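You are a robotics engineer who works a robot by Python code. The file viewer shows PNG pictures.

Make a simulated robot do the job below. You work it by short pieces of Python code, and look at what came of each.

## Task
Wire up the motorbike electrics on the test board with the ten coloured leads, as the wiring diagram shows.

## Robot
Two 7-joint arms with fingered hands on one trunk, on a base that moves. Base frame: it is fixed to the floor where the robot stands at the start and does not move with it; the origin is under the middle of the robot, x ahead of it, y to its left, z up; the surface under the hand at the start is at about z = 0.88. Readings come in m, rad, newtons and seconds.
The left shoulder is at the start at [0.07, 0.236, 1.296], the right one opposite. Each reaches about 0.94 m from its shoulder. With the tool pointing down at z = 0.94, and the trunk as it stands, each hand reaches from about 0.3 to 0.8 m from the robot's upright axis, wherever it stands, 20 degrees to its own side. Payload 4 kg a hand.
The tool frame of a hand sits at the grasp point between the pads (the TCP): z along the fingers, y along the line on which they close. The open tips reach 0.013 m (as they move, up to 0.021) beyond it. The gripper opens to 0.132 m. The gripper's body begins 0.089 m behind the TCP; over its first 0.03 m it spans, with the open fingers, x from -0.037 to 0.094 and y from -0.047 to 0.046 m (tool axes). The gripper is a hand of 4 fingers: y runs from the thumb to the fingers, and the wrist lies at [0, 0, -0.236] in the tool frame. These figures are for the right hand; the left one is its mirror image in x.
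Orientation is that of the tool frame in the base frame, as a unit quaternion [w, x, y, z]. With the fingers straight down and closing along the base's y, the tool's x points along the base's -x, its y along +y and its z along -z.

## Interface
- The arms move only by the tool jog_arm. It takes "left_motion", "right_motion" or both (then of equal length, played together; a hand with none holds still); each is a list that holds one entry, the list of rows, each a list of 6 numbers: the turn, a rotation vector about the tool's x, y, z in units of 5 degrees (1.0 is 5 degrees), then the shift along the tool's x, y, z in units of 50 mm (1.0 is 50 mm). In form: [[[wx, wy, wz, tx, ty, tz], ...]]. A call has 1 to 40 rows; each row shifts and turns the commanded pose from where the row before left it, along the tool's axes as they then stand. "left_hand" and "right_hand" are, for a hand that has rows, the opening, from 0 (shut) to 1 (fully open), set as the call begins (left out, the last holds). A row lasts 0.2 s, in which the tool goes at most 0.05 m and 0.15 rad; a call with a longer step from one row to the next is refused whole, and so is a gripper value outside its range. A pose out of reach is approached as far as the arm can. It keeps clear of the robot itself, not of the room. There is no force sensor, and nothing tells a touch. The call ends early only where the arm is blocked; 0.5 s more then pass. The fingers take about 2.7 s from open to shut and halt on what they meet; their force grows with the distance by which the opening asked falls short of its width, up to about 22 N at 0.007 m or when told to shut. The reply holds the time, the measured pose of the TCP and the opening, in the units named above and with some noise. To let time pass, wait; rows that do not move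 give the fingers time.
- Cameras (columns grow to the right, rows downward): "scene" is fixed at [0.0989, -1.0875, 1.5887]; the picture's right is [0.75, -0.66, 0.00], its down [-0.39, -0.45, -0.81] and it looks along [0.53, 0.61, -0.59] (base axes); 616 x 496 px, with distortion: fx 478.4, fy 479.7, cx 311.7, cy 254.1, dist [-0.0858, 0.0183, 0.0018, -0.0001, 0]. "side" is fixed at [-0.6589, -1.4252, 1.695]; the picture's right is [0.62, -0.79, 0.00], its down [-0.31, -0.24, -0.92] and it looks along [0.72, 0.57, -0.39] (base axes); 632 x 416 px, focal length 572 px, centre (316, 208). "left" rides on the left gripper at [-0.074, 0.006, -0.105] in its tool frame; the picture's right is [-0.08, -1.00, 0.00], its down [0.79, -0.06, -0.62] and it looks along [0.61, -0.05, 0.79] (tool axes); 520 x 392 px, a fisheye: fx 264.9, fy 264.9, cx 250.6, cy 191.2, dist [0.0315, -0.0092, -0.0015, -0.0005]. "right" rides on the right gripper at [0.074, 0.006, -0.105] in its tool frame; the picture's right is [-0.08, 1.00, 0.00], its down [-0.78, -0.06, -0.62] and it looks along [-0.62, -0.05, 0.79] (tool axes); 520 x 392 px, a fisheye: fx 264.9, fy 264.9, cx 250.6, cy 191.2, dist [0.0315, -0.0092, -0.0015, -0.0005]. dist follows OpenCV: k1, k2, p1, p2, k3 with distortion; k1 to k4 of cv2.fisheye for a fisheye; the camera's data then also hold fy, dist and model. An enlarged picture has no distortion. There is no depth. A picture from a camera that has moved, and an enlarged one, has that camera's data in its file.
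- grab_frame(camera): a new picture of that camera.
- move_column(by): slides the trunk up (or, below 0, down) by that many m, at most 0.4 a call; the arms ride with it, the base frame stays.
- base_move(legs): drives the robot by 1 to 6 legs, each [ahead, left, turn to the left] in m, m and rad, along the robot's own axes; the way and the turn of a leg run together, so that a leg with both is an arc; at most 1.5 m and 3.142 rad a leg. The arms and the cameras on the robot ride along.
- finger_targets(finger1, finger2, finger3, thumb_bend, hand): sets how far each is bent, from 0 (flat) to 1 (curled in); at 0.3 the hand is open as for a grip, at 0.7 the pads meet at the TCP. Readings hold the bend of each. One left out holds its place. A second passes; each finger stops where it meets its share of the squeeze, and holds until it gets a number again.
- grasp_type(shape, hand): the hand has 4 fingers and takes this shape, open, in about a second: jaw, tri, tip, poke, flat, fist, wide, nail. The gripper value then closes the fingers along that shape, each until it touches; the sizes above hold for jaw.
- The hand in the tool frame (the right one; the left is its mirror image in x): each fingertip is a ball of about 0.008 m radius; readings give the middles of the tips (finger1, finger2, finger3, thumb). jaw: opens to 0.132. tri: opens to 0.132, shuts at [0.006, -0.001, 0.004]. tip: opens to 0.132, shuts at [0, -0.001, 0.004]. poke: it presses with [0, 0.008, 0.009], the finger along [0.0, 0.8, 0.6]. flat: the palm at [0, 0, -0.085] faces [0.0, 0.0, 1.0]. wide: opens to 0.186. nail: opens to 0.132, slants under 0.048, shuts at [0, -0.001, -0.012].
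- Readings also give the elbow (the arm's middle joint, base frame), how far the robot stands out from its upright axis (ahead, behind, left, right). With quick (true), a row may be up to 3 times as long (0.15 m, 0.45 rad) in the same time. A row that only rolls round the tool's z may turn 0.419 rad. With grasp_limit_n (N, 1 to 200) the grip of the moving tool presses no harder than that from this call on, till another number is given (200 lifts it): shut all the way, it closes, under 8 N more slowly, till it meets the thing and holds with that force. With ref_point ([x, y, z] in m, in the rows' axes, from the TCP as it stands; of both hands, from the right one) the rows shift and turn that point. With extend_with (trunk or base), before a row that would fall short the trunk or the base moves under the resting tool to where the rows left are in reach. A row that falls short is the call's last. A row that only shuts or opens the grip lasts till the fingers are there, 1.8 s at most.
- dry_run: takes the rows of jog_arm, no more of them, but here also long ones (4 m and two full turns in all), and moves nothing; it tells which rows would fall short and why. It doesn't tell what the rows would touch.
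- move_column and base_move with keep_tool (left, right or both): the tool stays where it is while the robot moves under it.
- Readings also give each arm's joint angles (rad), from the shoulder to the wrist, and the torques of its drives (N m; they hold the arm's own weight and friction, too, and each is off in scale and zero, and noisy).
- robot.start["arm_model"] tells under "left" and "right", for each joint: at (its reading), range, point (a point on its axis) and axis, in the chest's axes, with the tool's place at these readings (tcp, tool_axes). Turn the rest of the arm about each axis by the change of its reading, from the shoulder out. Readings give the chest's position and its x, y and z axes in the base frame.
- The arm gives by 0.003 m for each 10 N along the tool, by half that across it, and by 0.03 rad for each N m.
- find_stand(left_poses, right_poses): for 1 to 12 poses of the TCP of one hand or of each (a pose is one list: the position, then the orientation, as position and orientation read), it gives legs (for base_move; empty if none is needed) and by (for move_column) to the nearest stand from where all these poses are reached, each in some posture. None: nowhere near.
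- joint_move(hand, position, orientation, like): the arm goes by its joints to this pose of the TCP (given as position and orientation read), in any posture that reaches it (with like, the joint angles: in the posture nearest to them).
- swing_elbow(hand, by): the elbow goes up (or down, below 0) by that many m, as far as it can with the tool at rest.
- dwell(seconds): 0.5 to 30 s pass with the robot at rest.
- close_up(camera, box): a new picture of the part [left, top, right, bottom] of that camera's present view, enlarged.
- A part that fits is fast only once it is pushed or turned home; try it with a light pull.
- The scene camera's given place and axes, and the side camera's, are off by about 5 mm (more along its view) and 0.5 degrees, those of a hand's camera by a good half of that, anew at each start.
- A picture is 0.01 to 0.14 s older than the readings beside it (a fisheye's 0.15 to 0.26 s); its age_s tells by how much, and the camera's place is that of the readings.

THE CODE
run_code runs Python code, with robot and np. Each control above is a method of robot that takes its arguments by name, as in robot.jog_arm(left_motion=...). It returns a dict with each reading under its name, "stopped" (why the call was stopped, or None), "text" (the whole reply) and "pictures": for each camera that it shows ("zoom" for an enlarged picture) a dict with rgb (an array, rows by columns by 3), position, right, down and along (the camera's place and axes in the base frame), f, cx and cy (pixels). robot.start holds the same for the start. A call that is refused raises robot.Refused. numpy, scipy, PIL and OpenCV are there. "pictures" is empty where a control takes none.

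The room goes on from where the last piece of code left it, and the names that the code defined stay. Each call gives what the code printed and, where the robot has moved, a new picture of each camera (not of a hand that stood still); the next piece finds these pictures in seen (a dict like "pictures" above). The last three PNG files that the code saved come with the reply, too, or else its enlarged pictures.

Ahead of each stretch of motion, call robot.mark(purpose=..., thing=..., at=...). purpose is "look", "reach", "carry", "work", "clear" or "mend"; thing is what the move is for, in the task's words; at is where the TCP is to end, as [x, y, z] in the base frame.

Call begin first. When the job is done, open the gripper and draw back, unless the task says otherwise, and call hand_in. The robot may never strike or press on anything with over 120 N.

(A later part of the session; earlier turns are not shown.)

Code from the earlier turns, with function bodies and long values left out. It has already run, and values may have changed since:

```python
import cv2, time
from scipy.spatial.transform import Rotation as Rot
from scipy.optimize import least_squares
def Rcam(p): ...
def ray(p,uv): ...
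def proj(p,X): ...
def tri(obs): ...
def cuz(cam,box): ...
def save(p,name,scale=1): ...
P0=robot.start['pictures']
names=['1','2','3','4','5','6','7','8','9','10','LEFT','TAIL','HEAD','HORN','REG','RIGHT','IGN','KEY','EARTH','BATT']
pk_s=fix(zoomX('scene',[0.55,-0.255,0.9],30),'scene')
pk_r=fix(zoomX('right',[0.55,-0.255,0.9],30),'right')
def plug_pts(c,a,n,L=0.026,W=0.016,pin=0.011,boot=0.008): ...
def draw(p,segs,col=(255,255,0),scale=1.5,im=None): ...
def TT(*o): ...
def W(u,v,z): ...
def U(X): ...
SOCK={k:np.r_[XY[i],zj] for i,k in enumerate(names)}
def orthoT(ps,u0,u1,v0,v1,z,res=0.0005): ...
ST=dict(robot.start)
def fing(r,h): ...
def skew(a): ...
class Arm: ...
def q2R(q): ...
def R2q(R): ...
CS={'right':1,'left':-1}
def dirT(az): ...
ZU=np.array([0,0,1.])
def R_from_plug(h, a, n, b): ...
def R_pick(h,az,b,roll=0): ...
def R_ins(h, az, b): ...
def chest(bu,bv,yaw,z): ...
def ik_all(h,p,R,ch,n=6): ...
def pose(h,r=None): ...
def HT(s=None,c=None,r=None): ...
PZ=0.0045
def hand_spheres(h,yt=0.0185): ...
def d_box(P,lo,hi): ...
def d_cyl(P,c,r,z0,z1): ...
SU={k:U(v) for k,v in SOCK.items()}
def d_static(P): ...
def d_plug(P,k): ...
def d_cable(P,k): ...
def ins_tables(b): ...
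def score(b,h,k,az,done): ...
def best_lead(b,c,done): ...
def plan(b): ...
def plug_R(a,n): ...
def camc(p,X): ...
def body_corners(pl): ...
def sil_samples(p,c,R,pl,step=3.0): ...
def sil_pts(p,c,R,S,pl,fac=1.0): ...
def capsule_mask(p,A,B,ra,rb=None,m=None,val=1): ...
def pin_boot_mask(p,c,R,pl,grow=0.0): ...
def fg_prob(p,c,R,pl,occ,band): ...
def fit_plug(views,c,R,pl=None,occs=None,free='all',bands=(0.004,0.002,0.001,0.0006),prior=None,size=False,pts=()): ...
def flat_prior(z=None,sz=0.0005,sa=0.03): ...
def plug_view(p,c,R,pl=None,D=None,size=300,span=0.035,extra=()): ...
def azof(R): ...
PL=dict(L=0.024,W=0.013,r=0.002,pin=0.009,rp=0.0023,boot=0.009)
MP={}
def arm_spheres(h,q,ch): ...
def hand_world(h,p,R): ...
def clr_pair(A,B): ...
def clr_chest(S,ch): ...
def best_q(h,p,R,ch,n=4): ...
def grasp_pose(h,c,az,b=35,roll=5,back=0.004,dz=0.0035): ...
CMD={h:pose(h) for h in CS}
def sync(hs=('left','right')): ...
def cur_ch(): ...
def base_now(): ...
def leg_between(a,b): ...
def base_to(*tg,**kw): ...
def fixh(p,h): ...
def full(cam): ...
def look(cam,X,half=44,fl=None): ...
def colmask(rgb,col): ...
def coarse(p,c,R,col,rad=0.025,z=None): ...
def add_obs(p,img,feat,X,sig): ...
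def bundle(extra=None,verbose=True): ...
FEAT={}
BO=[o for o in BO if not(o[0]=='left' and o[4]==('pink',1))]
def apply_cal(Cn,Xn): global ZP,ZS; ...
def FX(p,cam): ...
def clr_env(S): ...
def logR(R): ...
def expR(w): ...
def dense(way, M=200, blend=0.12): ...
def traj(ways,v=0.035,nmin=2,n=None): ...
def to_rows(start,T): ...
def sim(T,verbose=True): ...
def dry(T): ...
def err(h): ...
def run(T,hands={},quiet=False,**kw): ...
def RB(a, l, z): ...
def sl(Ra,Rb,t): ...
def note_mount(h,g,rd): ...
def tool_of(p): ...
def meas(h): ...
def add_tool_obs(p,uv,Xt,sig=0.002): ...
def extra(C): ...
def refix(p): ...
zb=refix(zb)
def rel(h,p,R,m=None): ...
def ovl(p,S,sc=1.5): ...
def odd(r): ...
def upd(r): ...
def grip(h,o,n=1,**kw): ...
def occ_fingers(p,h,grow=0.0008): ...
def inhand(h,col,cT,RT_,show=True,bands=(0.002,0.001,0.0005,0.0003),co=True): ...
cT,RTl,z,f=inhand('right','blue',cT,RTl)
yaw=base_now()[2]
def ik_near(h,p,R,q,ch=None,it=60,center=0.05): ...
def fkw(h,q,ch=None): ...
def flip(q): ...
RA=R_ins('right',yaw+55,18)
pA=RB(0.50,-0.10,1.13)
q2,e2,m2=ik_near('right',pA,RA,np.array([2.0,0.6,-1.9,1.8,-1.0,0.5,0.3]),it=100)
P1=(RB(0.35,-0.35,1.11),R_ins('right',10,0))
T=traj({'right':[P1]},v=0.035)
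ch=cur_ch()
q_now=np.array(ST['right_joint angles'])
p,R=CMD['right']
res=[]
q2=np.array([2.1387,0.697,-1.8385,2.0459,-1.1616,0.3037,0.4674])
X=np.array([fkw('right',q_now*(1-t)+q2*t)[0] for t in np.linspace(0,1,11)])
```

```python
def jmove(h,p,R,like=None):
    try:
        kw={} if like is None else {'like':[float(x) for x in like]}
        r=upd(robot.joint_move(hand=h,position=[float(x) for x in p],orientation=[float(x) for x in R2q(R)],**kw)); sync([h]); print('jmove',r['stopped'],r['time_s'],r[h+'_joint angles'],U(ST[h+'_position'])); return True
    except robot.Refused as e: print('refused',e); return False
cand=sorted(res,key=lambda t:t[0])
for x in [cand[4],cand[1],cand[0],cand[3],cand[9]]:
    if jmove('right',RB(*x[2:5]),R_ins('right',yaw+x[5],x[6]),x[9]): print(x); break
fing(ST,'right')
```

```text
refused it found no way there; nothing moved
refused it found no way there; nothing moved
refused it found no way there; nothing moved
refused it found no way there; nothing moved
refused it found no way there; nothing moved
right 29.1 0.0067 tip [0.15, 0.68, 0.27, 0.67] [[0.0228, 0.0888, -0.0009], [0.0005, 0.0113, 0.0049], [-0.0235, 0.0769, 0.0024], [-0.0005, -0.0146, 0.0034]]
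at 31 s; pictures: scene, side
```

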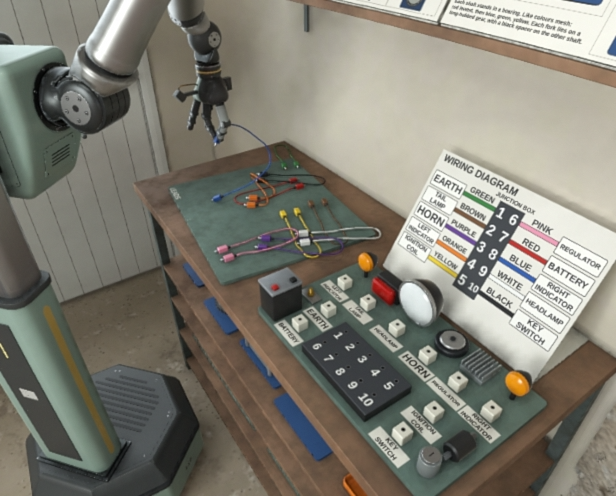

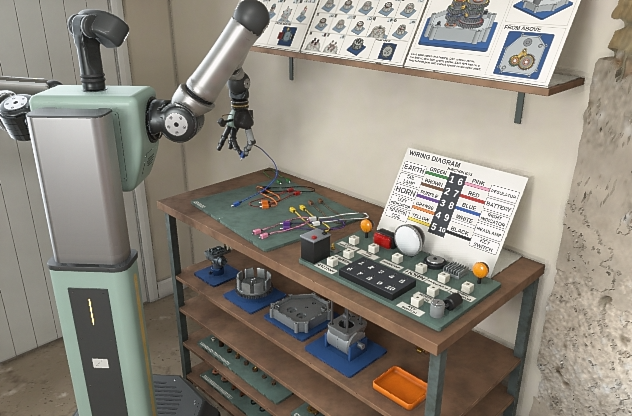

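```python
for (a_,l_,z_,az,b) in [(0.45,-0.17,1.16,50,20),(0.45,-0.2,1.16,45,20),(0.45,-0.25,1.16,45,20)]:
    T=traj({'right':[(RB(a_,l_,z_),R_ins('right',yaw+az,b))]},v=0.035); rep,pair=sim(T)
    if dry(T):
        r=run(T); r=upd(robot.move_column(by=0.14)); sync(); print(r['stopped'],r['time_s'],ST['chest position'],U(ST['right_position'])); fing(r,'right'); break
```

```text
sim right jm,arm,hand,err [0.109 0.145 0.147 0.   ] [-0.48  2.3   0.81  2.28 -0.89  0.43  0.58]
 sim rows 17 pair 0.257
 dry: every row is in reach
 ran right t 34.3 err [ 0.6  1.6 -2.9] 0.48 open 0.0067 q [-0.38  2.39  0.67  2.3  -0.76  0.44  0.61]
None 36.7 [0.1831, 0.036, 1.4258] [0.6249 0.2312 1.2961]
right 36.7 0.0067 tip [0.15, 0.68, 0.27, 0.67] [[0.0228, 0.0888, -0.0009], [0.0005, 0.0113, 0.0049], [-0.0235, 0.0769, 0.0024], [-0.0005, -0.0146, 0.0034]]
at 37 s; pictures: scene, right, left, side
```

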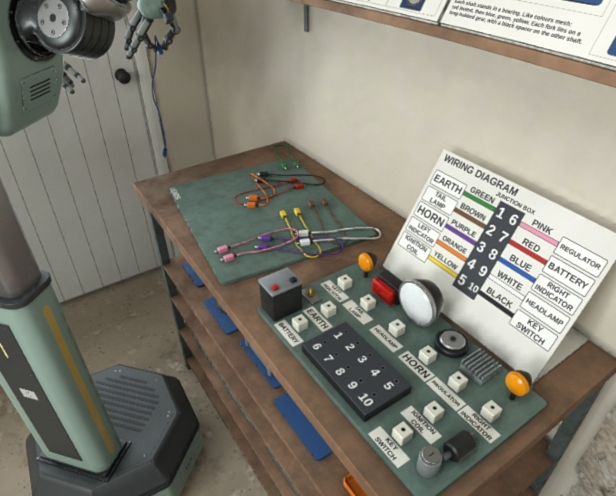

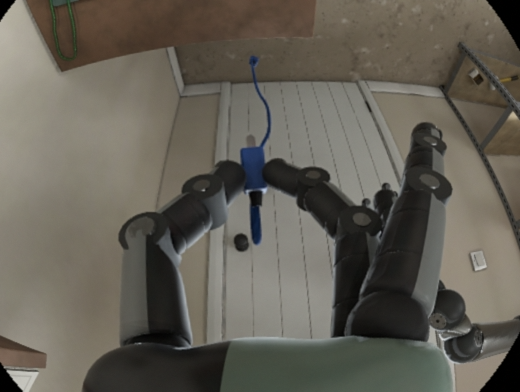

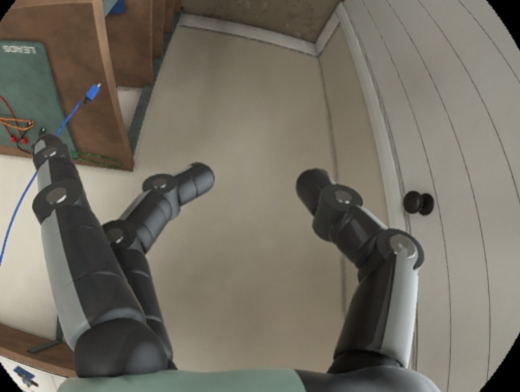

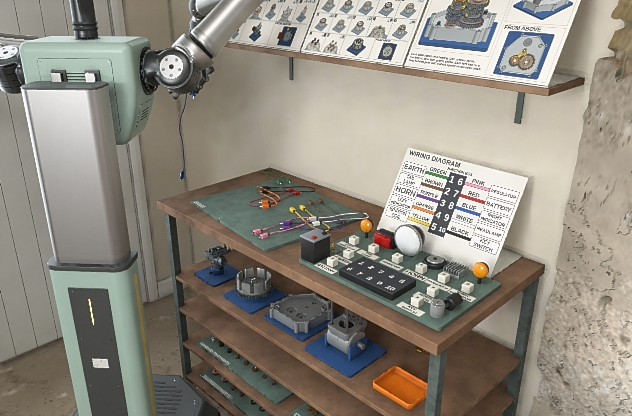

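```python
def blob(p,col,uv,rad):
    m=colmask(p['rgb'],col); g=cv2.GaussianBlur(m,(0,0),2.5); yy,xx=np.mgrid[:m.shape[0],:m.shape[1]]; g=g*(np.hypot(xx-uv[0],yy-uv[1])<rad)
    y,x=np.unravel_index(np.argmax(g),g.shape); w=m*(np.hypot(xx-x,yy-y)<9); return np.array([(xx*w).sum(),(yy*w).sum()])/max(w.sum(),1e-6)
uL=(92,93); uR=(253,61)
for i in range(8):
    a=full('left'); b_=full('right'); uL=blob(a,'blue',uL,45); uR=blob(b_,'blue',uR,35); X,e=tri([(a,uL),(b_,uR)]); print(np.round(uL,1),np.round(uR,1),U(X),e)
    r=upd(robot.dwell(seconds=0.6))
print(r['time_s'])
```

```text
[57.3 87.6] [259.   78.5] [0.5931 0.3467 0.9972] [28.74, 28.74]
[54.6 87.6] [260.6 115.5] [0.5775 0.3759 1.0353] [49.85, 49.85]
[53.1 87.5] [254.5 152.8] [0.5714 0.399  1.0719] [73.92, 73.92]
[53.  87.5] [252. 159.] [0.5725 0.4014 1.0784] [78.22, 78.22]
[53.  87.5] [252. 159.] [0.5725 0.4014 1.0784] [78.22, 78.22]
[53.  87.5] [252. 159.] [0.5725 0.4014 1.0783] [78.24, 78.24]
[53.  87.5] [252. 159.] [0.5725 0.4014 1.0784] [78.22, 78.22]
[53.  87.5] [252. 159.] [0.5725 0.4014 1.0784] [78.22, 78.22]
45.4
at 45 s; pictures: scene, side
```

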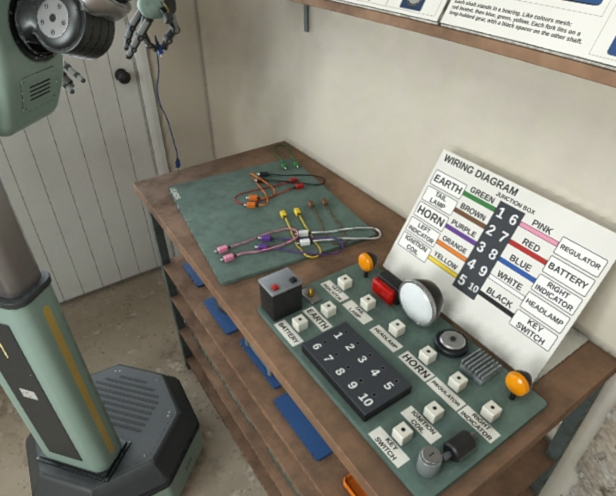

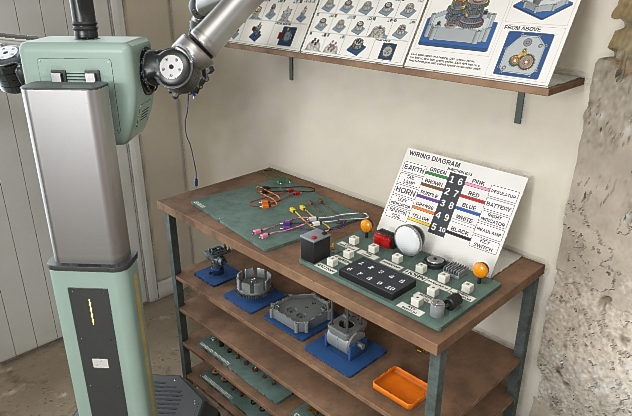

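```python
tl=[]
for i in range(8):
    z=cuz('scene',[140,120,210,190]); tl.append(z['rgb'][60:440,150:470])
    m=colmask(z['rgb'],'blue'); g=cv2.GaussianBlur(m,(0,0),10); y,x=np.unravel_index(np.argmax(g),g.shape); print(x,y,end=' | ')
print(z['f'])
save(cv2.resize(np.vstack([np.hstack(tl[:4]),np.hstack(tl[4:])]),None,fx=0.7,fy=0.7),'a1.png')
```

```text
329 316 | 329 316 | 329 316 | 329 316 | 329 316 | 329 316 | 329 316 | 329 316 | 3320.5
at 45 s; pictures: a1.png
```

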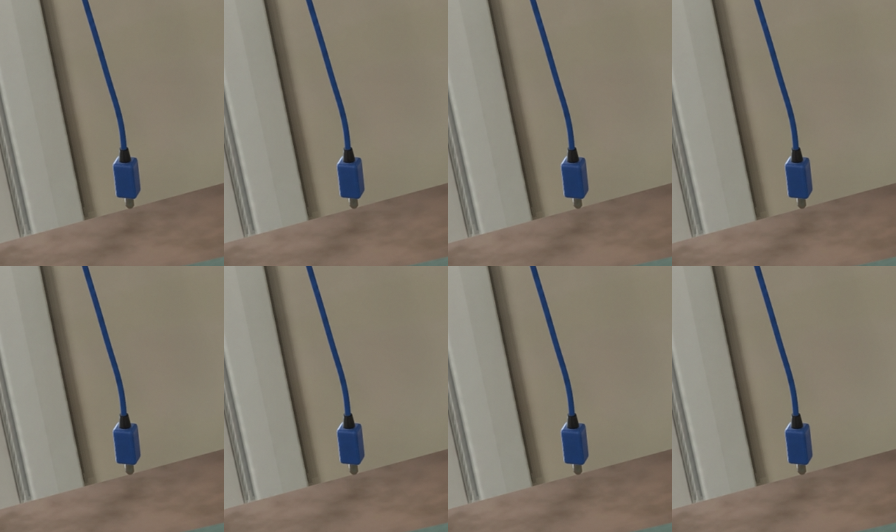

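```python
for i in range(3):
    r=upd(robot.dwell(seconds=0.5)); z=cuz('scene',[140,120,210,190])
    m=colmask(z['rgb'],'blue'); g=cv2.GaussianBlur(m,(0,0),10); y,x=np.unravel_index(np.argmax(g),g.shape); print(r['time_s'],x,y,end=' | ')
zs=FX(z,'scene'); zd=FX(cuz('side',[165,160,225,205]),'side'); g=cv2.GaussianBlur(colmask(zd['rgb'],'blue'),(0,0),10); y2,x2=np.unravel_index(np.argmax(g),g.shape)
X,e=tri([(zs,(x,y)),(zd,(x2,y2))]); print(U(X),e)
fl=full('left'); fr=full('right'); print(proj(fl,X),proj(fr,X))
save(np.hstack([fl['rgb'],fr['rgb']]),'a1.png')
```

```text
45.9 329 316 | 46.4 329 316 | 46.9 329 316 | [0.6323 0.2735 0.9399] [0.21, 0.21]
[51.4033 88.7209] [244.1378  12.7313]
at 47 s; pictures: scene, side, a1.png
```

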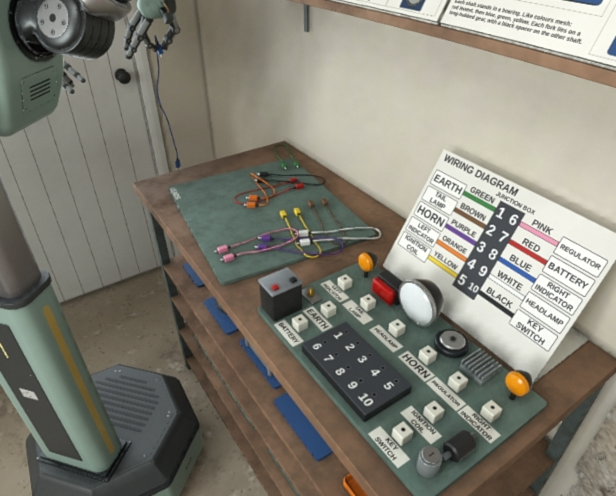

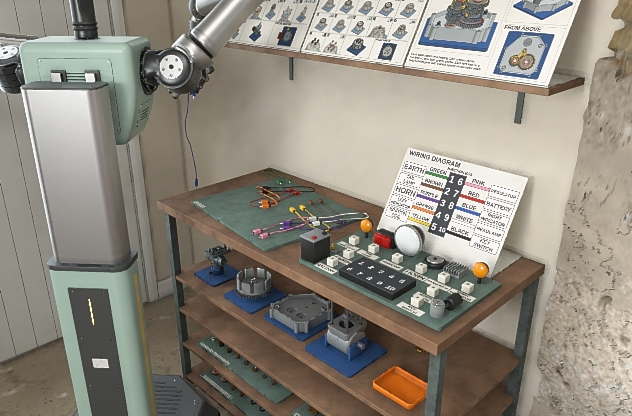

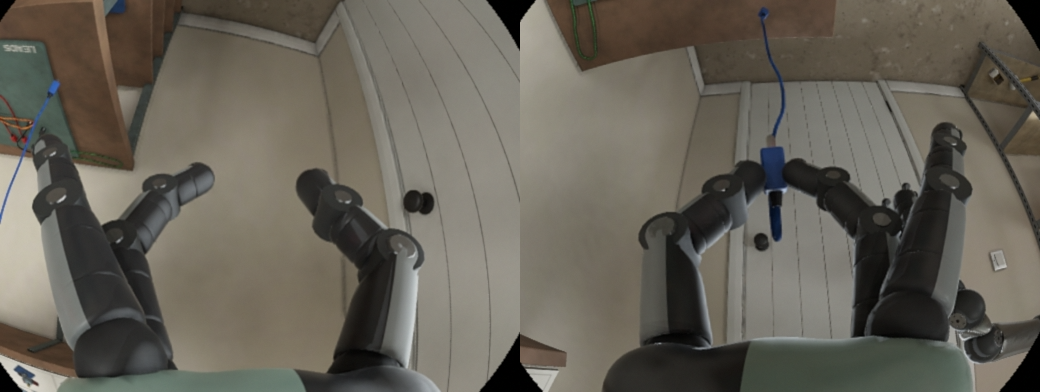

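```python
def fit_hang(X,col,cams,a0=None,n0=None,half=None,show=True,rad=0.012,tool_pts=None):
    vs=[]; obs=[]; a0=-ZU if a0 is None else a0
    for cam in cams:
        v=look(cam,X,(half or {}).get(cam,30 if cam not in CS else 40)); c1,s_=coarse(v,X,plug_R(a0,dirT(20) if n0 is None else n0),col,rad); vs.append(v); obs.append((v,proj(v,c1)))
    X,e=tri(obs) if len(obs)>1 else (c1,[0])
    # shift each camera so that all agree on the centre
    vs=[dict(v,position=v['position']+(X-v['position'])-ray(v,u)*((X-v['position'])@ray(v,u))) for v,u in obs]
    best=[]
    for n in ([dirT(a) for a in (0,22,45,67)] if n0 is None else [n0]):
        f=fit_plug(vs,X,plug_R(a0,n),bands=(0.003,0.0015,0.0008,0.0005)); best.append((np.mean(f['med'])/max(np.mean(f['cov']),0.1),f))
    f=min(best,key=lambda t:t[0])[1]; a=U(f['R'][:,0]); n=U(f['R'][:,2])
    print(' hang',np.round(U(f['c']),4),'e',e,'axis',np.round(a,3),'n az',round(np.degrees(np.arctan2(n[1],n[0]))%90,1),f['med'],f['cov'],'sd',np.round(f['sd'],2),[ (round(b[0],2),round(np.degrees(np.arctan2(*U(b[1]['R'][:,2])[1::-1]))%90)) for b in best])
    if show: save(np.hstack([plug_view(v,f['c'],f['R'],size=260,span=0.028) for v in vs]),'a1.png')
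    return f,vs
fB,vs=fit_hang(X,'blue',['scene','side','left'])
```

```text
hang [0.6334 0.2767 0.9393] e [1.0, 0.46, 1.39] axis [-0.051  0.072 -0.996] n az 54.5 [0.47, 0.19, 0.18] [0.74, 0.74, 0.77] sd [0.06 0.07 0.16 0.68 0.56 0.67] [(np.float64(1.97), 82), (np.float64(0.37), 55), (np.float64(0.74), 56), (np.float64(0.77), 55)]
at 47 s; pictures: a1.png
```

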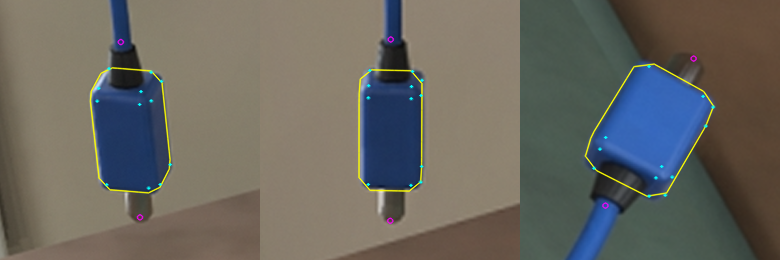

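```python
def hang_grasp(h,f,az_want,b=30,back=0.004):
    a=f['R'][:,0]; ns=[f['R'][:,1],-f['R'][:,1],f['R'][:,2],-f['R'][:,2]]; n=max(ns,key=lambda n:-n@dirT(az_want))
    R=R_from_plug(h,a,n,b); return f['c']-a*back-R@np.array([0,-0.001,PZ]),R,n,plug_R(a,n)
pgL,RgL,nB,RB_=hang_grasp('left',fB,-20)
pre=(pgL+nB*0.04+ZU*0.005,RgL); p,R=CMD['left']
T=traj({'left':[(pgL+nB*0.10+ZU*0.04,sl(R,RgL,0.9)),pre]}); rep,pair=sim(T)
if dry(T) and pair>0.03:
    robot.mark(purpose='reach',thing='blue lead, second plug',at=[float(x) for x in pgL]); r=run(T)
    fl=full('left'); pm,Rm=tool_of(fl); z2_=look('left',pm+Rm[:,2]*0.004,80,fl); im=z2_['rgb'].copy()
    for t,r_ in ((ST['left_fingertips'][1],0.0078),(ST['left_fingertips'][3],0.009)):
        X=pm+Rm@t; u=proj(z2_,X); print(u); cv2.circle(im,tuple(np.int32(u*8)),int(8*r_*z2_['f']/camc(z2_,X)[2]),(255,255,0),1,cv2.LINE_AA,3)
    save(im,'a2.png',1.5)
    fB2,vs=fit_hang(fB['c'],'blue',['scene','side','left'],a0=fB['R'][:,0],n0=nB)
```

```text
sim left jm,arm,hand,err [0.289 0.235 0.058 0.   ] [ 1.15  0.28 -1.62  1.6  -0.94 -0.37 -0.24]
 sim rows 15 pair 0.118
 dry: every row is in reach
 ran left t 50.9 err [ 0.7 -1.7  1.3] 0.22 open 0.0407 q [ 1.5   0.18 -2.09  1.66 -0.6  -0.19  0.05]
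[ 85.6571 250.8737]
[439.0211 276.4644]
 hang [0.6351 0.2789 0.9392] e [0.1, 0.14, 0.06] axis [-0.054  0.066 -0.996] n az 55.8 [0.75, 0.43, 0.15] [0.74, 0.76, 0.72] sd [0.05 0.07 0.07 0.35 0.45 0.72] [(np.float64(0.6), 56)]
at 51 s; pictures: scene, left, side, a2.png, a1.png
```

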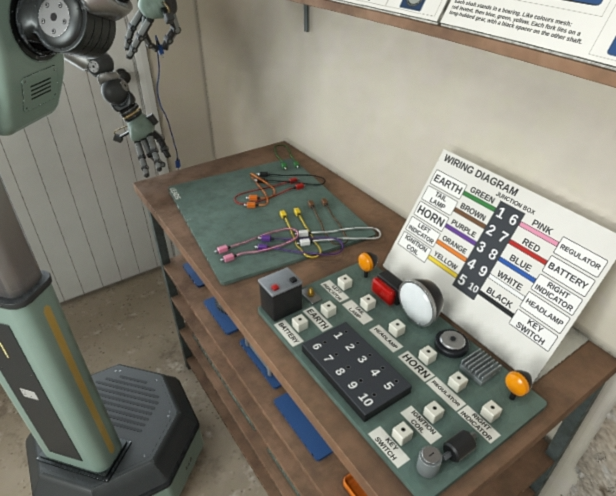

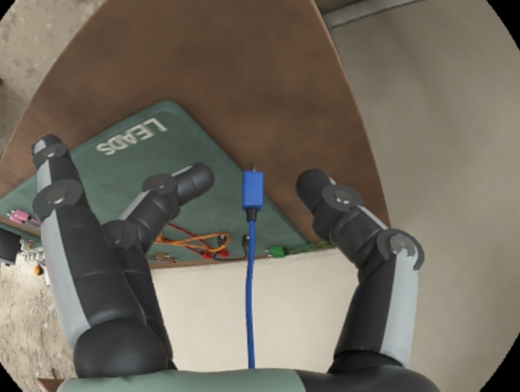

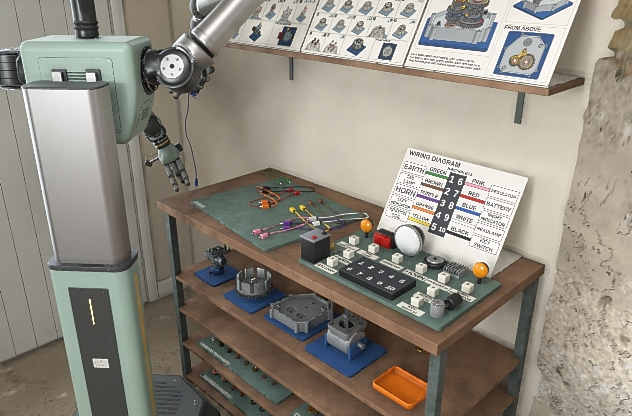

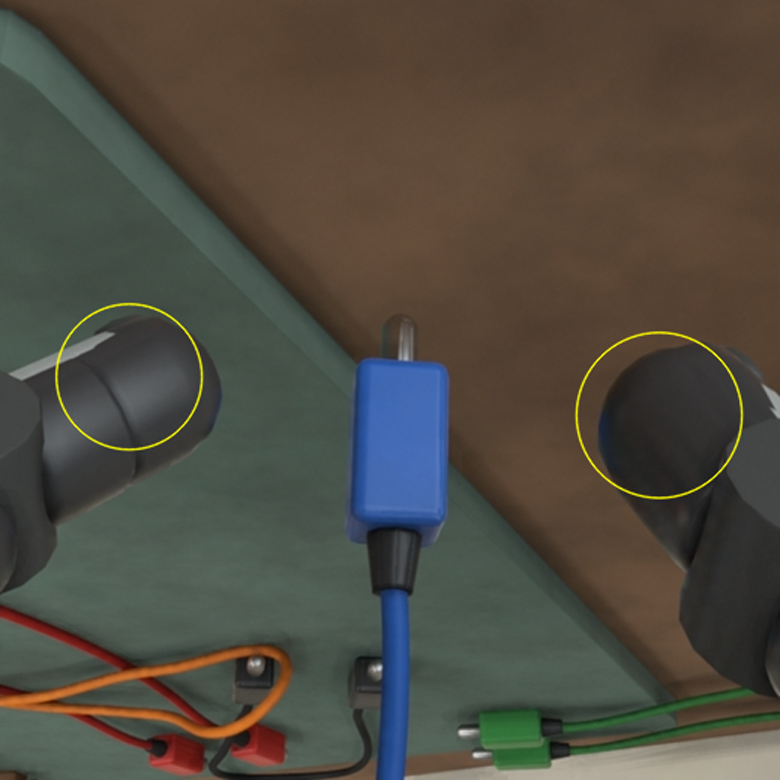

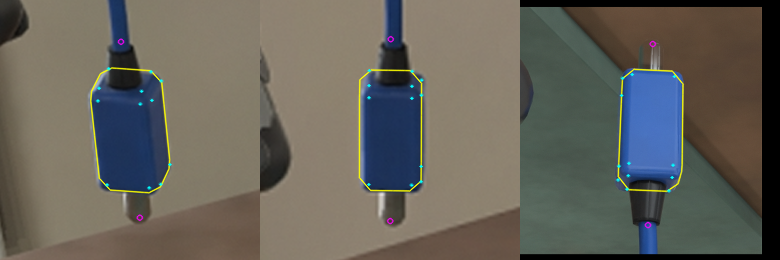

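```python
add_tool_obs(z2_,(149/1.5,387/1.5),ST['left_fingertips'][1]); add_tool_obs(z2_,(682/1.5,430/1.5),ST['left_fingertips'][3])
FEAT['hb',9]=fB2['c'].copy()
def obs_plug(cam,img,feat,c,Rp,col,fl=None,rad=0.008,flat=True):
    z=look(cam,c,40 if cam in CS else 30,fl); c1,_=coarse(z,c,Rp,col,rad); R0=Rp.copy()
    f=fit_plug([z],c1,Rp,prior=lambda c_,R_: logR(R_@R0.T)/0.03,bands=(0.002,0.001,0.0005)); ok=f['cov'][0]>0.55 and f['med'][0]<0.6
    print(cam,feat,f['med'],f['cov'],ok,end='; ')
    if ok: add_obs(z,img,feat,f['c'],0.0005 if cam in CS else 0.00015)
    return f
for cam in ('scene','side','left'): obs_plug(cam,cam+('2' if cam in CS else '0'),('hb',9),fB2['c'],fB2['R'],'blue')
for col,i in (('green',0),('red',1),('red',0),('pink',0)):
    obs_plug('left','left2',(col,i),*MP[col][i],col,rad=0.009)
    if col=='red':
        for cam in ('scene','side'): obs_plug(cam,cam+'0',(col,i),*MP[col][i],col)
import inspect
def bundle(extra=None,verbose=True):
    feats=sorted({o[4] for o in BO},key=str); imgs=sorted({o[1] for o in BO if o[0] in CS}); fi={f:i for i,f in enumerate(feats)}; ii={f:i for i,f in enumerate(imgs)}; cs=['scene','side','right','left']
    X0=np.array([SOCK[f] if f in SOCK else (MP[f[0]][f[1]][0] if f[0] in MP and f[1] in(0,1) else FEAT[f]) for f in feats]); n=len(feats); m=len(imgs)
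    ci=np.array([cs.index(o[0]) for o in BO]); Pr=np.array([o[2] for o in BO]); Rr=np.array([o[3] for o in BO]); F=np.array([fi[o[4]] for o in BO]); Dd=np.array([o[5] for o in BO]); Sg=np.array([o[6] for o in BO]); Im=np.array([ii.get(o[1],m) for o in BO])
    js=[fi[k] for k in names]; jp=[fi[f] for f in feats if f not in SOCK and f[0] in MP and f[1] in (0,1)]
    def un(x): return x[:24].reshape(4,6),x[24:24+3*n].reshape(n,3),np.vstack([x[24+3*n:].reshape(m,6),np.zeros(6)])
    def res(x):
        C,X,N=un(x); E=C[ci]+N[Im]; R=Rr@Rot.from_rotvec(E[:,:3]).as_matrix(); o=Pr+np.einsum('nij,nj->ni',Rr,E[:,3:])
        d=np.einsum('ni,nij->nj',X[F]-o,R); d/=np.linalg.norm(d,axis=1,keepdims=True); e=(d-Dd)/Sg[:,None]; e=e/np.sqrt(np.sqrt(1+(e*e).sum(1,keepdims=True)/4))
        s=np.array([1,1,.6,.6])[:,None]; S=X[js]
        r=[e.ravel(),(C[:,:3]/(0.0087*s)).ravel(),(C[:,3:]/(0.005*s*np.array([0.8,0.8,1.5]))).ravel(),(N[:m,:3]/0.0015).ravel(),(N[:m,3:]/0.0009).ravel(),(S[:,2]-S[:,2].mean())/0.0001,(X[jp,2]-X[jp,2].mean())/0.0003,
           [(np.linalg.norm(S[0]-S[4])-0.144)/0.0001,(np.linalg.norm(S[10]-S[15])-0.405)/0.0002]]
        if extra: r.append(extra(C))
        return np.concatenate(r)
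    s=least_squares(res,np.r_[np.zeros(24),X0.ravel(),np.zeros(6*m)],x_scale=0.001); C,X,N=un(s.x)
    if verbose:
        sd=np.sqrt(np.diag(np.linalg.inv(s.jac.T@s.jac)))[:24].reshape(4,6)
        for i,c in enumerate(cs): print(c,np.round(np.degrees(C[i,:3]),2),np.round(C[i,3:]*1000,1),'sd',np.round(np.degrees(sd[i,:3]),2),np.round(sd[i,3:]*1000,1))
        print('cost',round(2*s.cost),len(BO),'zs',X[js,2].mean(),'zp',X[jp,2].mean()); print({k:(float(round(np.degrees(np.linalg.norm(N[i,:3])),2)),float(round(np.linalg.norm(N[i,3:])*1000,1))) for k,i in ii.items()})
    return dict(zip(cs,C)),dict(zip(feats,X))
print(); Cn,Xn=bundle(extra); print(apply_cal(Cn,Xn)); OFF=np.mean([U(SOCK[k])-SU[k] for k in names],axis=0)
fl=full('left'); pm,Rm=tool_of(fl); z=look('left',Xn['hb',9],44,fl); R0=fB2['R']
f=fit_plug([z],Xn['hb',9],R0,prior=lambda c_,R_: logR(R_@R0.T)/0.03,bands=(0.002,0.001,0.0005,0.0003)); print(U(Xn['hb',9]),U(f['c']),f['med'],f['sd'],(f['c']-pm)@Rm,(Xn['hb',9]-pm)@Rm)
```

```text
scene ('hb', 9) [0.17] [0.8] True; side ('hb', 9) [0.19] [0.76] True; left ('hb', 9) [0.15] [0.74] True; left ('green', 0) [0.16] [0.72] True; left ('red', 1) [0.22] [0.81] True; scene ('red', 1) [0.2] [0.8] True; side ('red', 1) [0.47] [0.79] True; left ('red', 0) [0.13] [0.71] True; scene ('red', 0) [0.19] [0.7] True; side ('red', 0) [0.26] [0.69] True; left ('pink', 0) [0.23] [0.58] True; 
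scene [-0.5  -0.15  0.19] [-2.1  0.5  5.1] sd [0.03 0.06 0.06] [1.5 1.  1. ]
side [ 0.02 -0.18 -0.11] [1.8 1.4 4.5] sd [0.03 0.07 0.05] [2.4 1.2 1.3]
right [-0.34 -0.24 -0.18] [-2.2 -1.7 -7.1] sd [0.09 0.09 0.09] [0.3 0.3 0.9]
left [ 0.12 -0.01  0.26] [-2.6 -3.7  1. ] sd [0.09 0.1  0.08] [0.3 0.3 0.7]
cost 55 115 zs 0.9166475635342912 zp 0.8969052457876759
{'left1': (0.03, 0.4), 'left2': (0.03, 0.9), 'right0': (0.09, 0.2), 'right1': (0.05, 1.1), 'right2': (0.05, 1.6)}
[ 0.0003  0.0012 -0.0015]
[0.6332 0.2773 0.9387] [0.6349 0.2764 0.937 ] [0.12] [0.6757 0.5179 0.5137 0.918  1.1703 0.4887] [ 0.0313 -0.0015  0.0363] [ 0.0303 -0.0013  0.0339]
at 51 s; pictures: 428_zoom.png, 430_zoom.png, 432_zoom.png
```

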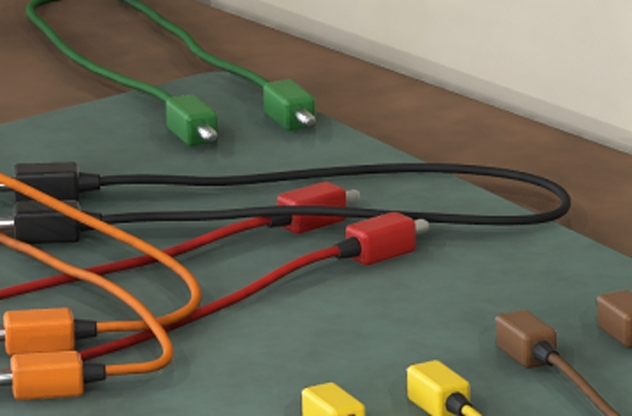

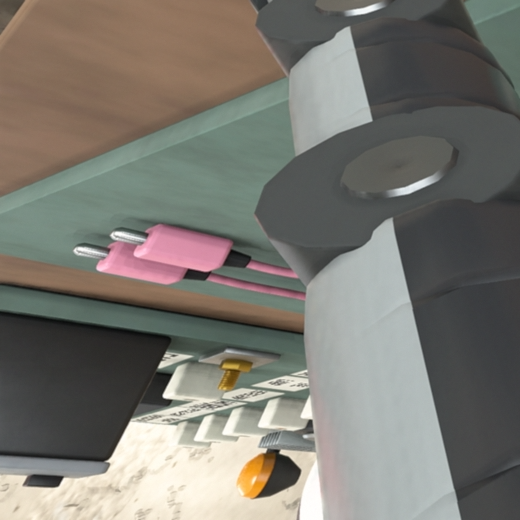

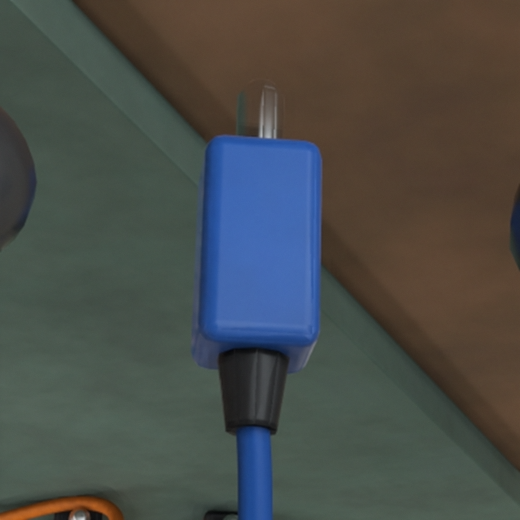

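```python
def blank(): save(np.zeros((4,4,3),np.uint8),'a1.png')
fB3=dict(c=(f['c']+Xn['hb',9])/2,R=f['R']); pgL,RgL,nB,RB_=hang_grasp('left',fB3,-30)
T=traj({'left':[rel('left',pgL,RgL,(pm,Rm))]},v=0.012); r=run(T,hands={'left':0.026/0.132})
cL,RL,z,f=inhand('left','blue',RgL.T@(fB3['c']-pgL),RgL.T@RB_)
pm,Rm=meas('left'); print('pinch in plug axes',(np.array([0,-0.001,PZ])-cL)@RL*1000)
save(np.hstack([plug_view(z,f['c'],f['R'],size=416,span=0.035),look('side',pm,22)['rgb']]),'a1.png')
```

```text
ran left t 52.6 err [ 2.1 -2.   2.1] 0.58 open 0.025 q [ 1.46  0.06 -2.07  1.51 -0.63 -0.16  0.06]
 inhand left c [-2.4 -1.  10.9] b 30.3 side 0.3 roll 1.5 [0.07] [0.7] sd [0.59 0.42 0.53 1.39 1.89 0.53]
pinch in plug axes [-6.7299  0.0431  1.1818]
at 53 s; pictures: scene, left, side, a1.png
```

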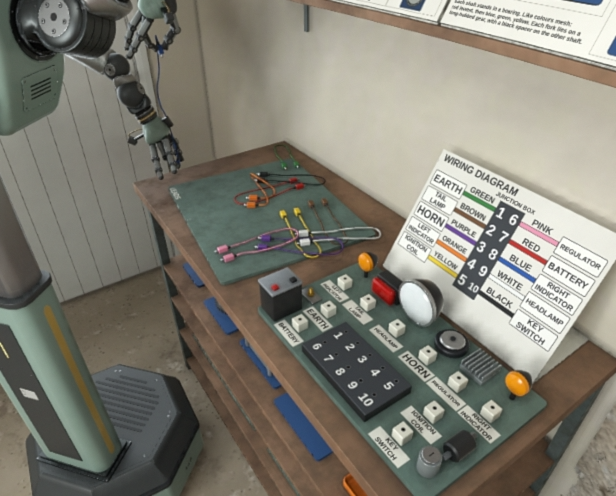

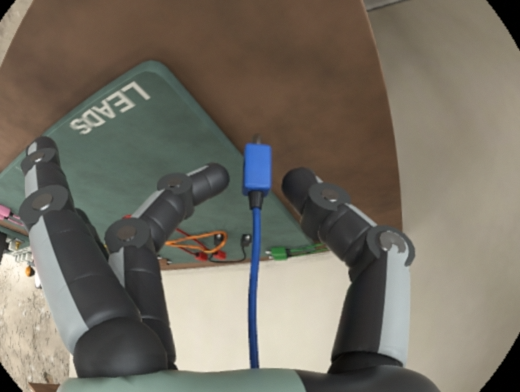

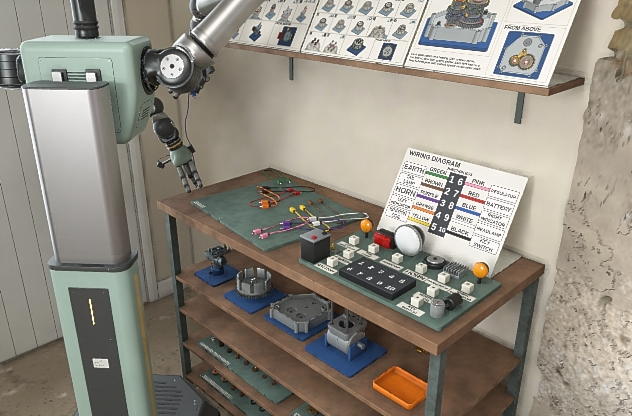

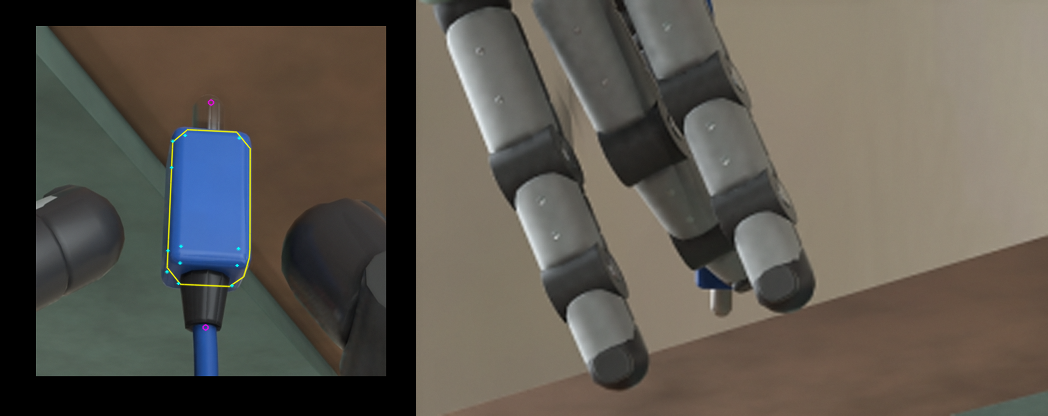

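```python
def fg_prob(p,c,R,pl,occ,band):
    H,W_=p['rgb'].shape[:2]; S=sil_samples(p,c,R,pl); uv=sil_pts(p,c,R,S,pl)
    m=np.zeros((H,W_),np.uint8); cv2.fillConvexPoly(m,cv2.convexHull(np.int32(np.round(uv))),1)
    din=cv2.distanceTransform(m,cv2.DIST_L2,3); dout=cv2.distanceTransform(1-m,cv2.DIST_L2,3)
    pb=pin_boot_mask(p,c,R,pl,0.0007)
    fg=(din>min(band,0.5*din.max()))&(pb==0)&(occ==0); bg=(dout>band+1)&(dout<band+max(12,0.8*din.max()))
    if fg.sum()<20: fg=din>0.5*din.max()
    g=np.log(cv2.GaussianBlur(p['rgb'].astype(np.float32),(0,0),0.7)+6); Lm=g.mean(2)
    F=np.dstack([Lm,(g[...,0]-g[...,1])/1.41,(g[...,0]+g[...,1]-2*g[...,2])/2.45]).astype(np.float32)
    main=np.median(F[fg],axis=0); ch=np.linalg.norm(main[1:]); F[...,0]*=(0.18 if ch>0.2 else 0.6); main=np.median(F[fg],axis=0)
    def km(x,k):
        x=x[::max(1,len(x)//1500)]; cv2.setRNGSeed(1)
        _,l,C=cv2.kmeans(x,min(k,len(x)),None,(3,15,0.005),2,cv2.KMEANS_PP_CENTERS); return C,np.bincount(l.ravel(),minlength=len(C))/len(l)
    Cf,wf=km(F[fg],5); Cb,wb=km(F[bg],8)
    if ch>0.2: keep=(Cf[:,1:]@main[1:]/ch>0.5*ch)&(Cf[:,1:]@main[1:]/ch>0.85*np.linalg.norm(Cf[:,1:],axis=1))
    else: keep=(np.linalg.norm(Cf[:,1:]-main[1:],axis=1)<0.08)&(wf>0.05)
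    Cf=Cf[keep] if keep.any() else main[None]
    db=np.linalg.norm(Cb[:,None]-Cf[None],axis=2).min(1); Cb=Cb[db>min(0.07,0.5*db.max())]
    df=np.min([np.linalg.norm(F-k,axis=2) for k in Cf],axis=0); dbb=np.min([np.linalg.norm(F-k,axis=2) for k in Cb],axis=0)
    return (dbb/(df+dbb+1e-6)).astype(np.float32),pb
def plug_view(p,c,R,pl=None,D=None,size=300,span=0.035,extra=()):
    pl=pl or PL; u0=proj(p,c); pxm=p['f']/camc(p,c)[2]; sc=size/(2*span*pxm)
    M=np.array([[sc,0,size/2-sc*u0[0]],[0,sc,size/2-sc*u0[1]]]); im=cv2.warpAffine(p['rgb'],M,(size,size),flags=cv2.INTER_CUBIC)
    tf=lambda u: np.int32(np.round((np.array(u).reshape(-1,2)@M[:,:2].T+M[:,2])*16))
    S=sil_samples(p,c,R,pl,step=5/sc)
    for u in tf(sil_pts(p,c,R,S,pl)): cv2.circle(im,tuple(u),10,(255,255,0),-1,cv2.LINE_AA,4)
    a=R[:,0]
    for X in (c+a*(pl['L']/2+pl['pin']),c-a*(pl['L']/2+pl['boot'])): cv2.circle(im,tuple(tf(proj(p,X))[0]),40,(255,0,255),1,cv2.LINE_AA,4)
    dv=p['position']-c
    for ax in range(3):
        sg=np.sign(dv@R[:,ax]); o=[i for i in range(3) if i!=ax]; hs_=np.array([pl['L'],pl['W'],pl['W']])/2; Q=[]
        if abs(dv@R[:,ax])<0.15*np.linalg.norm(dv): continue
        for i,j in((-1,-1),(-1,1),(1,1),(1,-1)):
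            v=np.zeros(3); v[ax]=sg*hs_[ax]; v[o[0]]=i*(hs_[o[0]]-pl['r']); v[o[1]]=j*(hs_[o[1]]-pl['r']); Q.append(c+R@v)
        for u in tf(proj(p,Q)): cv2.circle(im,tuple(u),16,(0,255,255),-1,cv2.LINE_AA,4)
    for X,col in extra: cv2.drawMarker(im,tuple(tf(proj(p,X))[0]//16),col,cv2.MARKER_CROSS,11,1)
    return im
ims=[]
for rr in (0.002,0.0013):
    PL['r']=rr
    cL,RL,z,f=inhand('left','blue',RgL.T@(fB3['c']-pgL),RgL.T@RB_); print(U(f['c']),'pinch in plug axes',(np.array([0,-0.001,PZ])-cL)@RL*1000); ims.append(plug_view(z,f['c'],f['R'],size=500,span=0.022))
    ff=fit_plug([refix(dict(pk_s,cam='scene',raw=(P0['scene']['position'],Rcam(P0['scene'])))),refix(dict(pk_r,cam='right',raw=(P0['right']['position'],Rcam(P0['right']))))],*MP['pink'][1],size=True); print(ff['pl'],ff['med'])
    f5=fit_plug([refix(zb)],*MP['blue'][0],bands=(0.002,0.001,0.0005,0.0003),prior=flat_prior()); print(U(f5['c']),U(MP['blue'][0][0]))
PL['r']=0.002
save(np.hstack(ims),'a1.png')
```

```text
inhand left c [-3.7 -0.7  8.8] b 27.7 side 0.1 roll 1.4 [0.13] [0.71] sd [0.58 0.42 0.51 1.48 2.02 0.53]
[0.6353 0.2749 0.9376] pinch in plug axes [-5.5459 -0.2487 -1.246 ]
{'L': np.float64(0.02353136803492718), 'W': np.float64(0.012923572050583882), 'r': 0.002, 'pin': 0.009, 'rp': 0.0023, 'boot': 0.009} [0.06, 0.09]
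[0.704  0.1137 0.8973] [0.7038 0.1157 0.8969]
 inhand left c [-3.8 -0.5  8.5] b 26.9 side -0.1 roll -1.1 [0.21] [0.74] sd [0.34 0.24 0.24 1.13 1.52 0.3 ]
[0.635  0.2749 0.9378] pinch in plug axes [-5.2905 -0.5411 -1.5371]
{'L': np.float64(0.0233998460739415), 'W': np.float64(0.012601059913408192), 'r': 0.0013, 'pin': 0.009, 'rp': 0.0023, 'boot': 0.009} [0.07, 0.09]
[0.7035 0.1141 0.8954] [0.7038 0.1157 0.8969]
at 53 s; pictures: a1.png
```

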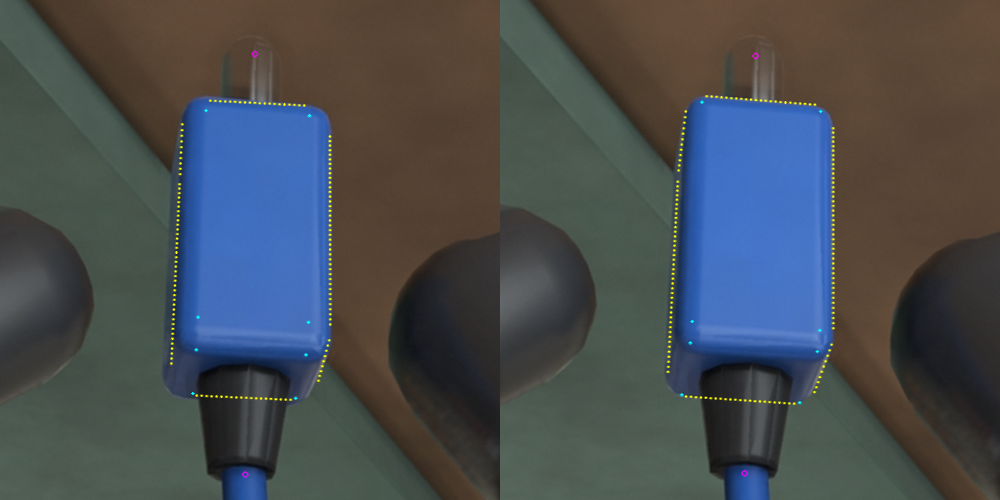

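```python
r=grip('left',0.0)
cL,RL,z,f=inhand('left','blue',cL,RL); print('pinch in plug axes',(np.array([0,-0.001,PZ])-cL)@RL*1000)
cR,RR,z2r,f2r=inhand('right','blue',cT,RTl); print('pinch in plug axes',(np.array([0,-0.001,PZ])-cR)@RR*1000)
fing(ST,'left')
save(np.hstack([plug_view(z,f['c'],f['R'],size=416,span=0.028),plug_view(z2r,f2r['c'],f2r['R'],size=416,span=0.028)]),'a1.png')
```

```text
grip left t 54.4 open 0.0087 [0.11, 0.69, 0.13, 0.67] [0.0003, 0.0112, 0.0054] [0.0007, -0.0133, 0.0032]
 inhand left c [-2.4 -1.2 10.6] b 32.7 side -1.6 roll 0.7 [0.1] [0.35] sd [1.06 0.73 0.86 3.99 5.16 0.57]
pinch in plug axes [-6.4335 -0.0294  1.2433]
 inhand right c [-3.3 -1.6 15.6] b 51.5 side -1.9 roll 4.7 [0.08] [0.29] sd [0.11 0.98 0.79 2.44 0.98 0.57]
pinch in plug axes [-4.3329  0.3988 10.7274]
left 54.4 0.0087 tip [0.11, 0.69, 0.13, 0.67] [[-0.0235, 0.0925, -0.0038], [0.0003, 0.0112, 0.0054], [0.023, 0.0912, -0.0028], [0.0007, -0.0133, 0.0032]]
at 56 s; pictures: scene, left, side, a1.png
```

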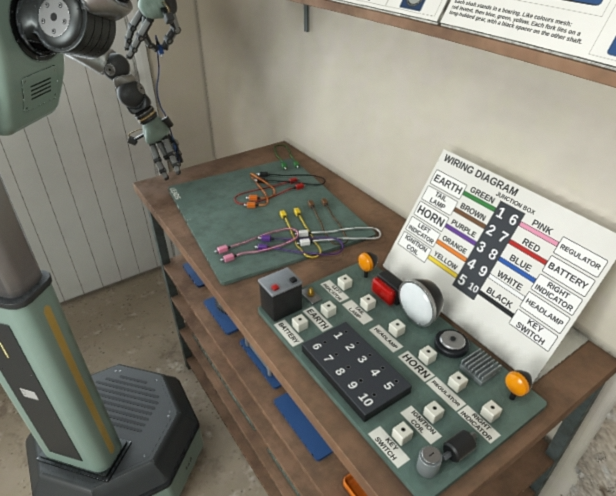

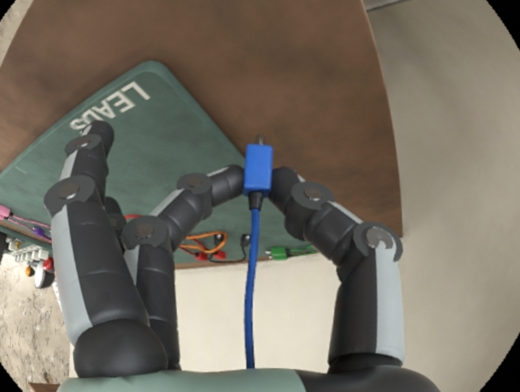

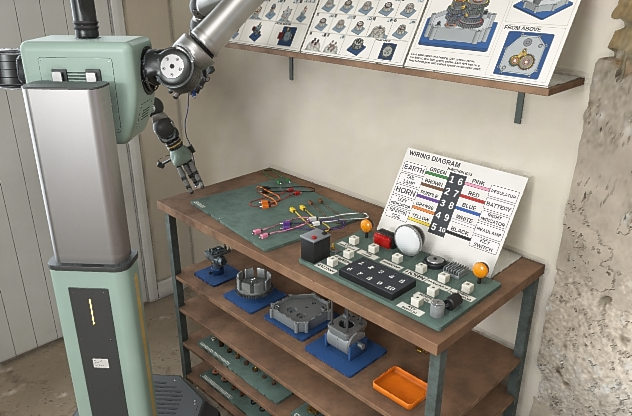

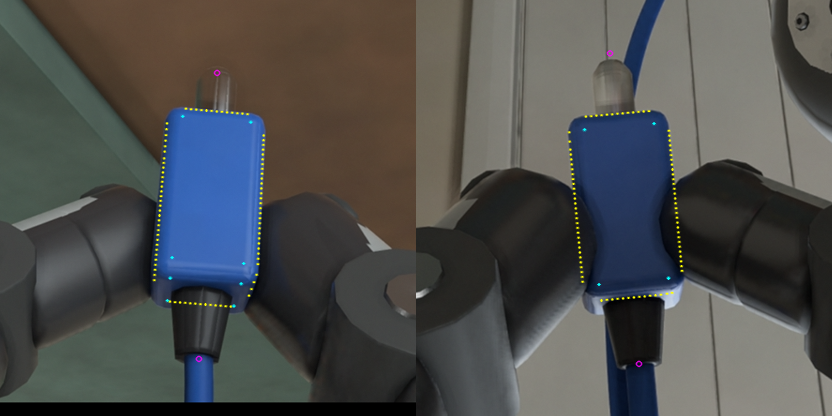

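```python
def ins_pose(h,k,az,b,up=0.0):
    R=R_ins(h,az,b); return SOCK[k]+ZU*(0.017+up)-R[:,2]*PZ,R
qL=np.array(ST['left_joint angles']); qR=np.array(ST['right_joint angles']); res=[]
for bu in (-0.02,0.05,0.12):
  for bv in (-0.62,-0.70,-0.78):
    for yaw_ in (-15,0,10):
      for cz in (1.18,1.26):
        ch_=chest(bu,bv,yaw_,cz); o=[]
        for h,k,az,b,q in (('left','8',-15,31,np.array([1.5,0.6,-1.6,1.9,-0.9,-0.2,0.2])),('right','RIGHT',15,34,qR)):
            q2,e,m=ik_near(h,*ins_pose(h,k,az,b),q,ch_,it=50); o.append((m if e<1e-3 else -1,np.round(q2,2)))
        res.append((round(min(o[0][0],o[1][0]),2),bu,bv,yaw_,cz,o[0][1],o[1][1]))
for x in sorted(res,key=lambda t:-t[0])[:8]: print(x)
blank()
```

```text
(np.float64(0.33), 0.12, -0.62, 10, 1.18, array([ 2.  ,  0.05, -1.85,  2.05, -1.14, -0.27,  1.56]), array([-0.66,  2.18,  0.45,  2.14, -0.68, -0.22,  0.87]))
(np.float64(0.28), 0.05, -0.62, 10, 1.18, array([ 1.89,  0.08, -1.82,  1.81, -1.14, -0.26,  1.3 ]), array([-0.8 ,  2.28,  0.52,  1.89, -0.62, -0.1 ,  0.82]))
(np.float64(0.28), 0.12, -0.62, 10, 1.26, array([ 1.76,  0.04, -1.89,  1.99, -1.16, -0.49,  1.48]), array([-0.87,  2.23,  0.38,  2.08, -0.47, -0.35,  0.82]))
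(np.float64(0.2), 0.12, -0.7, 10, 1.18, array([ 1.97,  0.31, -1.86,  2.2 , -1.14, -0.32,  1.43]), array([-0.83,  2.37,  0.66,  2.13, -0.76, -0.27,  1.1 ]))
(np.float64(0.17), -0.02, -0.62, 10, 1.18, array([ 1.79,  0.05, -1.75,  1.53, -1.14, -0.24,  1.04]), array([-0.94,  2.39,  0.58,  1.6 , -0.57,  0.03,  0.77]))
(np.float64(0.17), 0.05, -0.62, 10, 1.26, array([ 1.64,  0.08, -1.8 ,  1.75, -1.15, -0.47,  1.19]), array([-0.98,  2.33,  0.45,  1.84, -0.43, -0.21,  0.8 ]))
(np.float64(0.16), 0.12, -0.62, 0, 1.18, array([ 2.06,  0.19, -1.93,  2.2 , -1.16, -0.29,  1.72]), array([-0.89,  2.4 ,  0.68,  2.  , -0.65, -0.17,  0.88]))
(np.float64(0.14), 0.12, -0.7, 10, 1.26, array([ 1.72,  0.31, -1.88,  2.13, -1.15, -0.55,  1.33]), array([-1.01,  2.42,  0.59,  2.07, -0.59, -0.42,  1.04]))
at 56 s; pictures: none, as the robot has not moved
```

```python
def in_stand(st,p,R,dz=0.0):
    # pose that, ridden along to stand st, becomes (p,R)
    b=base_now(); Rz=expR(ZU*np.radians(b[2]-st[2])); return Rz@(p-W(st[0],st[1],0))+W(b[0],b[1],0)+ZU*dz,Rz@R
stand=(0.10,-0.62,10); dz=ST['chest position'][2]-1.18
cl=in_stand(stand,*ins_pose('left','8',-15,31,0.075),dz); cr=in_stand(stand,*ins_pose('right','RIGHT',15,34,0.075),dz); print(U(cl[0]),U(cr[0]))
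pl_,Rl=CMD['left']; pr_,Rr=CMD['right']
T=traj({'left':[(pl_*0.5+cl[0]*0.5+W(-0.02,0.05,0),sl(Rl,cl[1],0.5)),cl],'right':[(pr_*0.3+cr[0]*0.7,sl(Rr,cr[1],0.6)),cr]},v=0.03); rep,pair=sim(T)
print(max(np.linalg.norm(a[0]-b[0]) for a,b in zip(T['left'],T['right'])))
if dry(T) and pair>0.02:
    robot.mark(purpose='carry',thing='blue lead',at=[float(x) for x in ins_pose('left','8',-15,31)[0]]); r=run(T); fing(r,'left'); fing(r,'right')
```

```text
[0.5961 0.3043 1.2597] [0.8275 0.2048 1.2596]
 sim left jm,arm,hand,err [0.324 0.233 0.055 0.   ] [ 2.17  0.1  -1.79  2.03 -1.13 -0.07  1.52]
 sim right jm,arm,hand,err [0.224 0.072 0.037 0.   ] [-0.53  2.19  0.54  2.09 -0.83 -0.05  0.91]
 sim rows 15 pair 0.071
0.34704981338275875
 dry: every row is in reach
 ran left t 63.2 err [-1.9 -2.5  1.7] 0.45 open 0.0087 q [ 2.12  0.11 -1.72  2.03 -1.21 -0.1   1.51]
 ran right t 63.2 err [-0.4 -1.6  0.3] 0.28 open 0.0067 q [-0.48  2.22  0.48  2.11 -0.79 -0.05  0.93]
left 63.2 0.0087 tip [0.27, 0.69, 0.18, 0.67] [[-0.0231, 0.0763, 0.0038], [0.0003, 0.0112, 0.0054], [0.0234, 0.084, 0.0018], [0.0007, -0.0133, 0.0032]]
right 63.2 0.0067 tip [0.15, 0.68, 0.27, 0.67] [[0.0228, 0.0888, -0.0009], [0.0005, 0.0113, 0.0049], [-0.0235, 0.0769, 0.0024], [-0.0005, -0.0146, 0.0034]]
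at 63 s; pictures: scene, right, left, side
```

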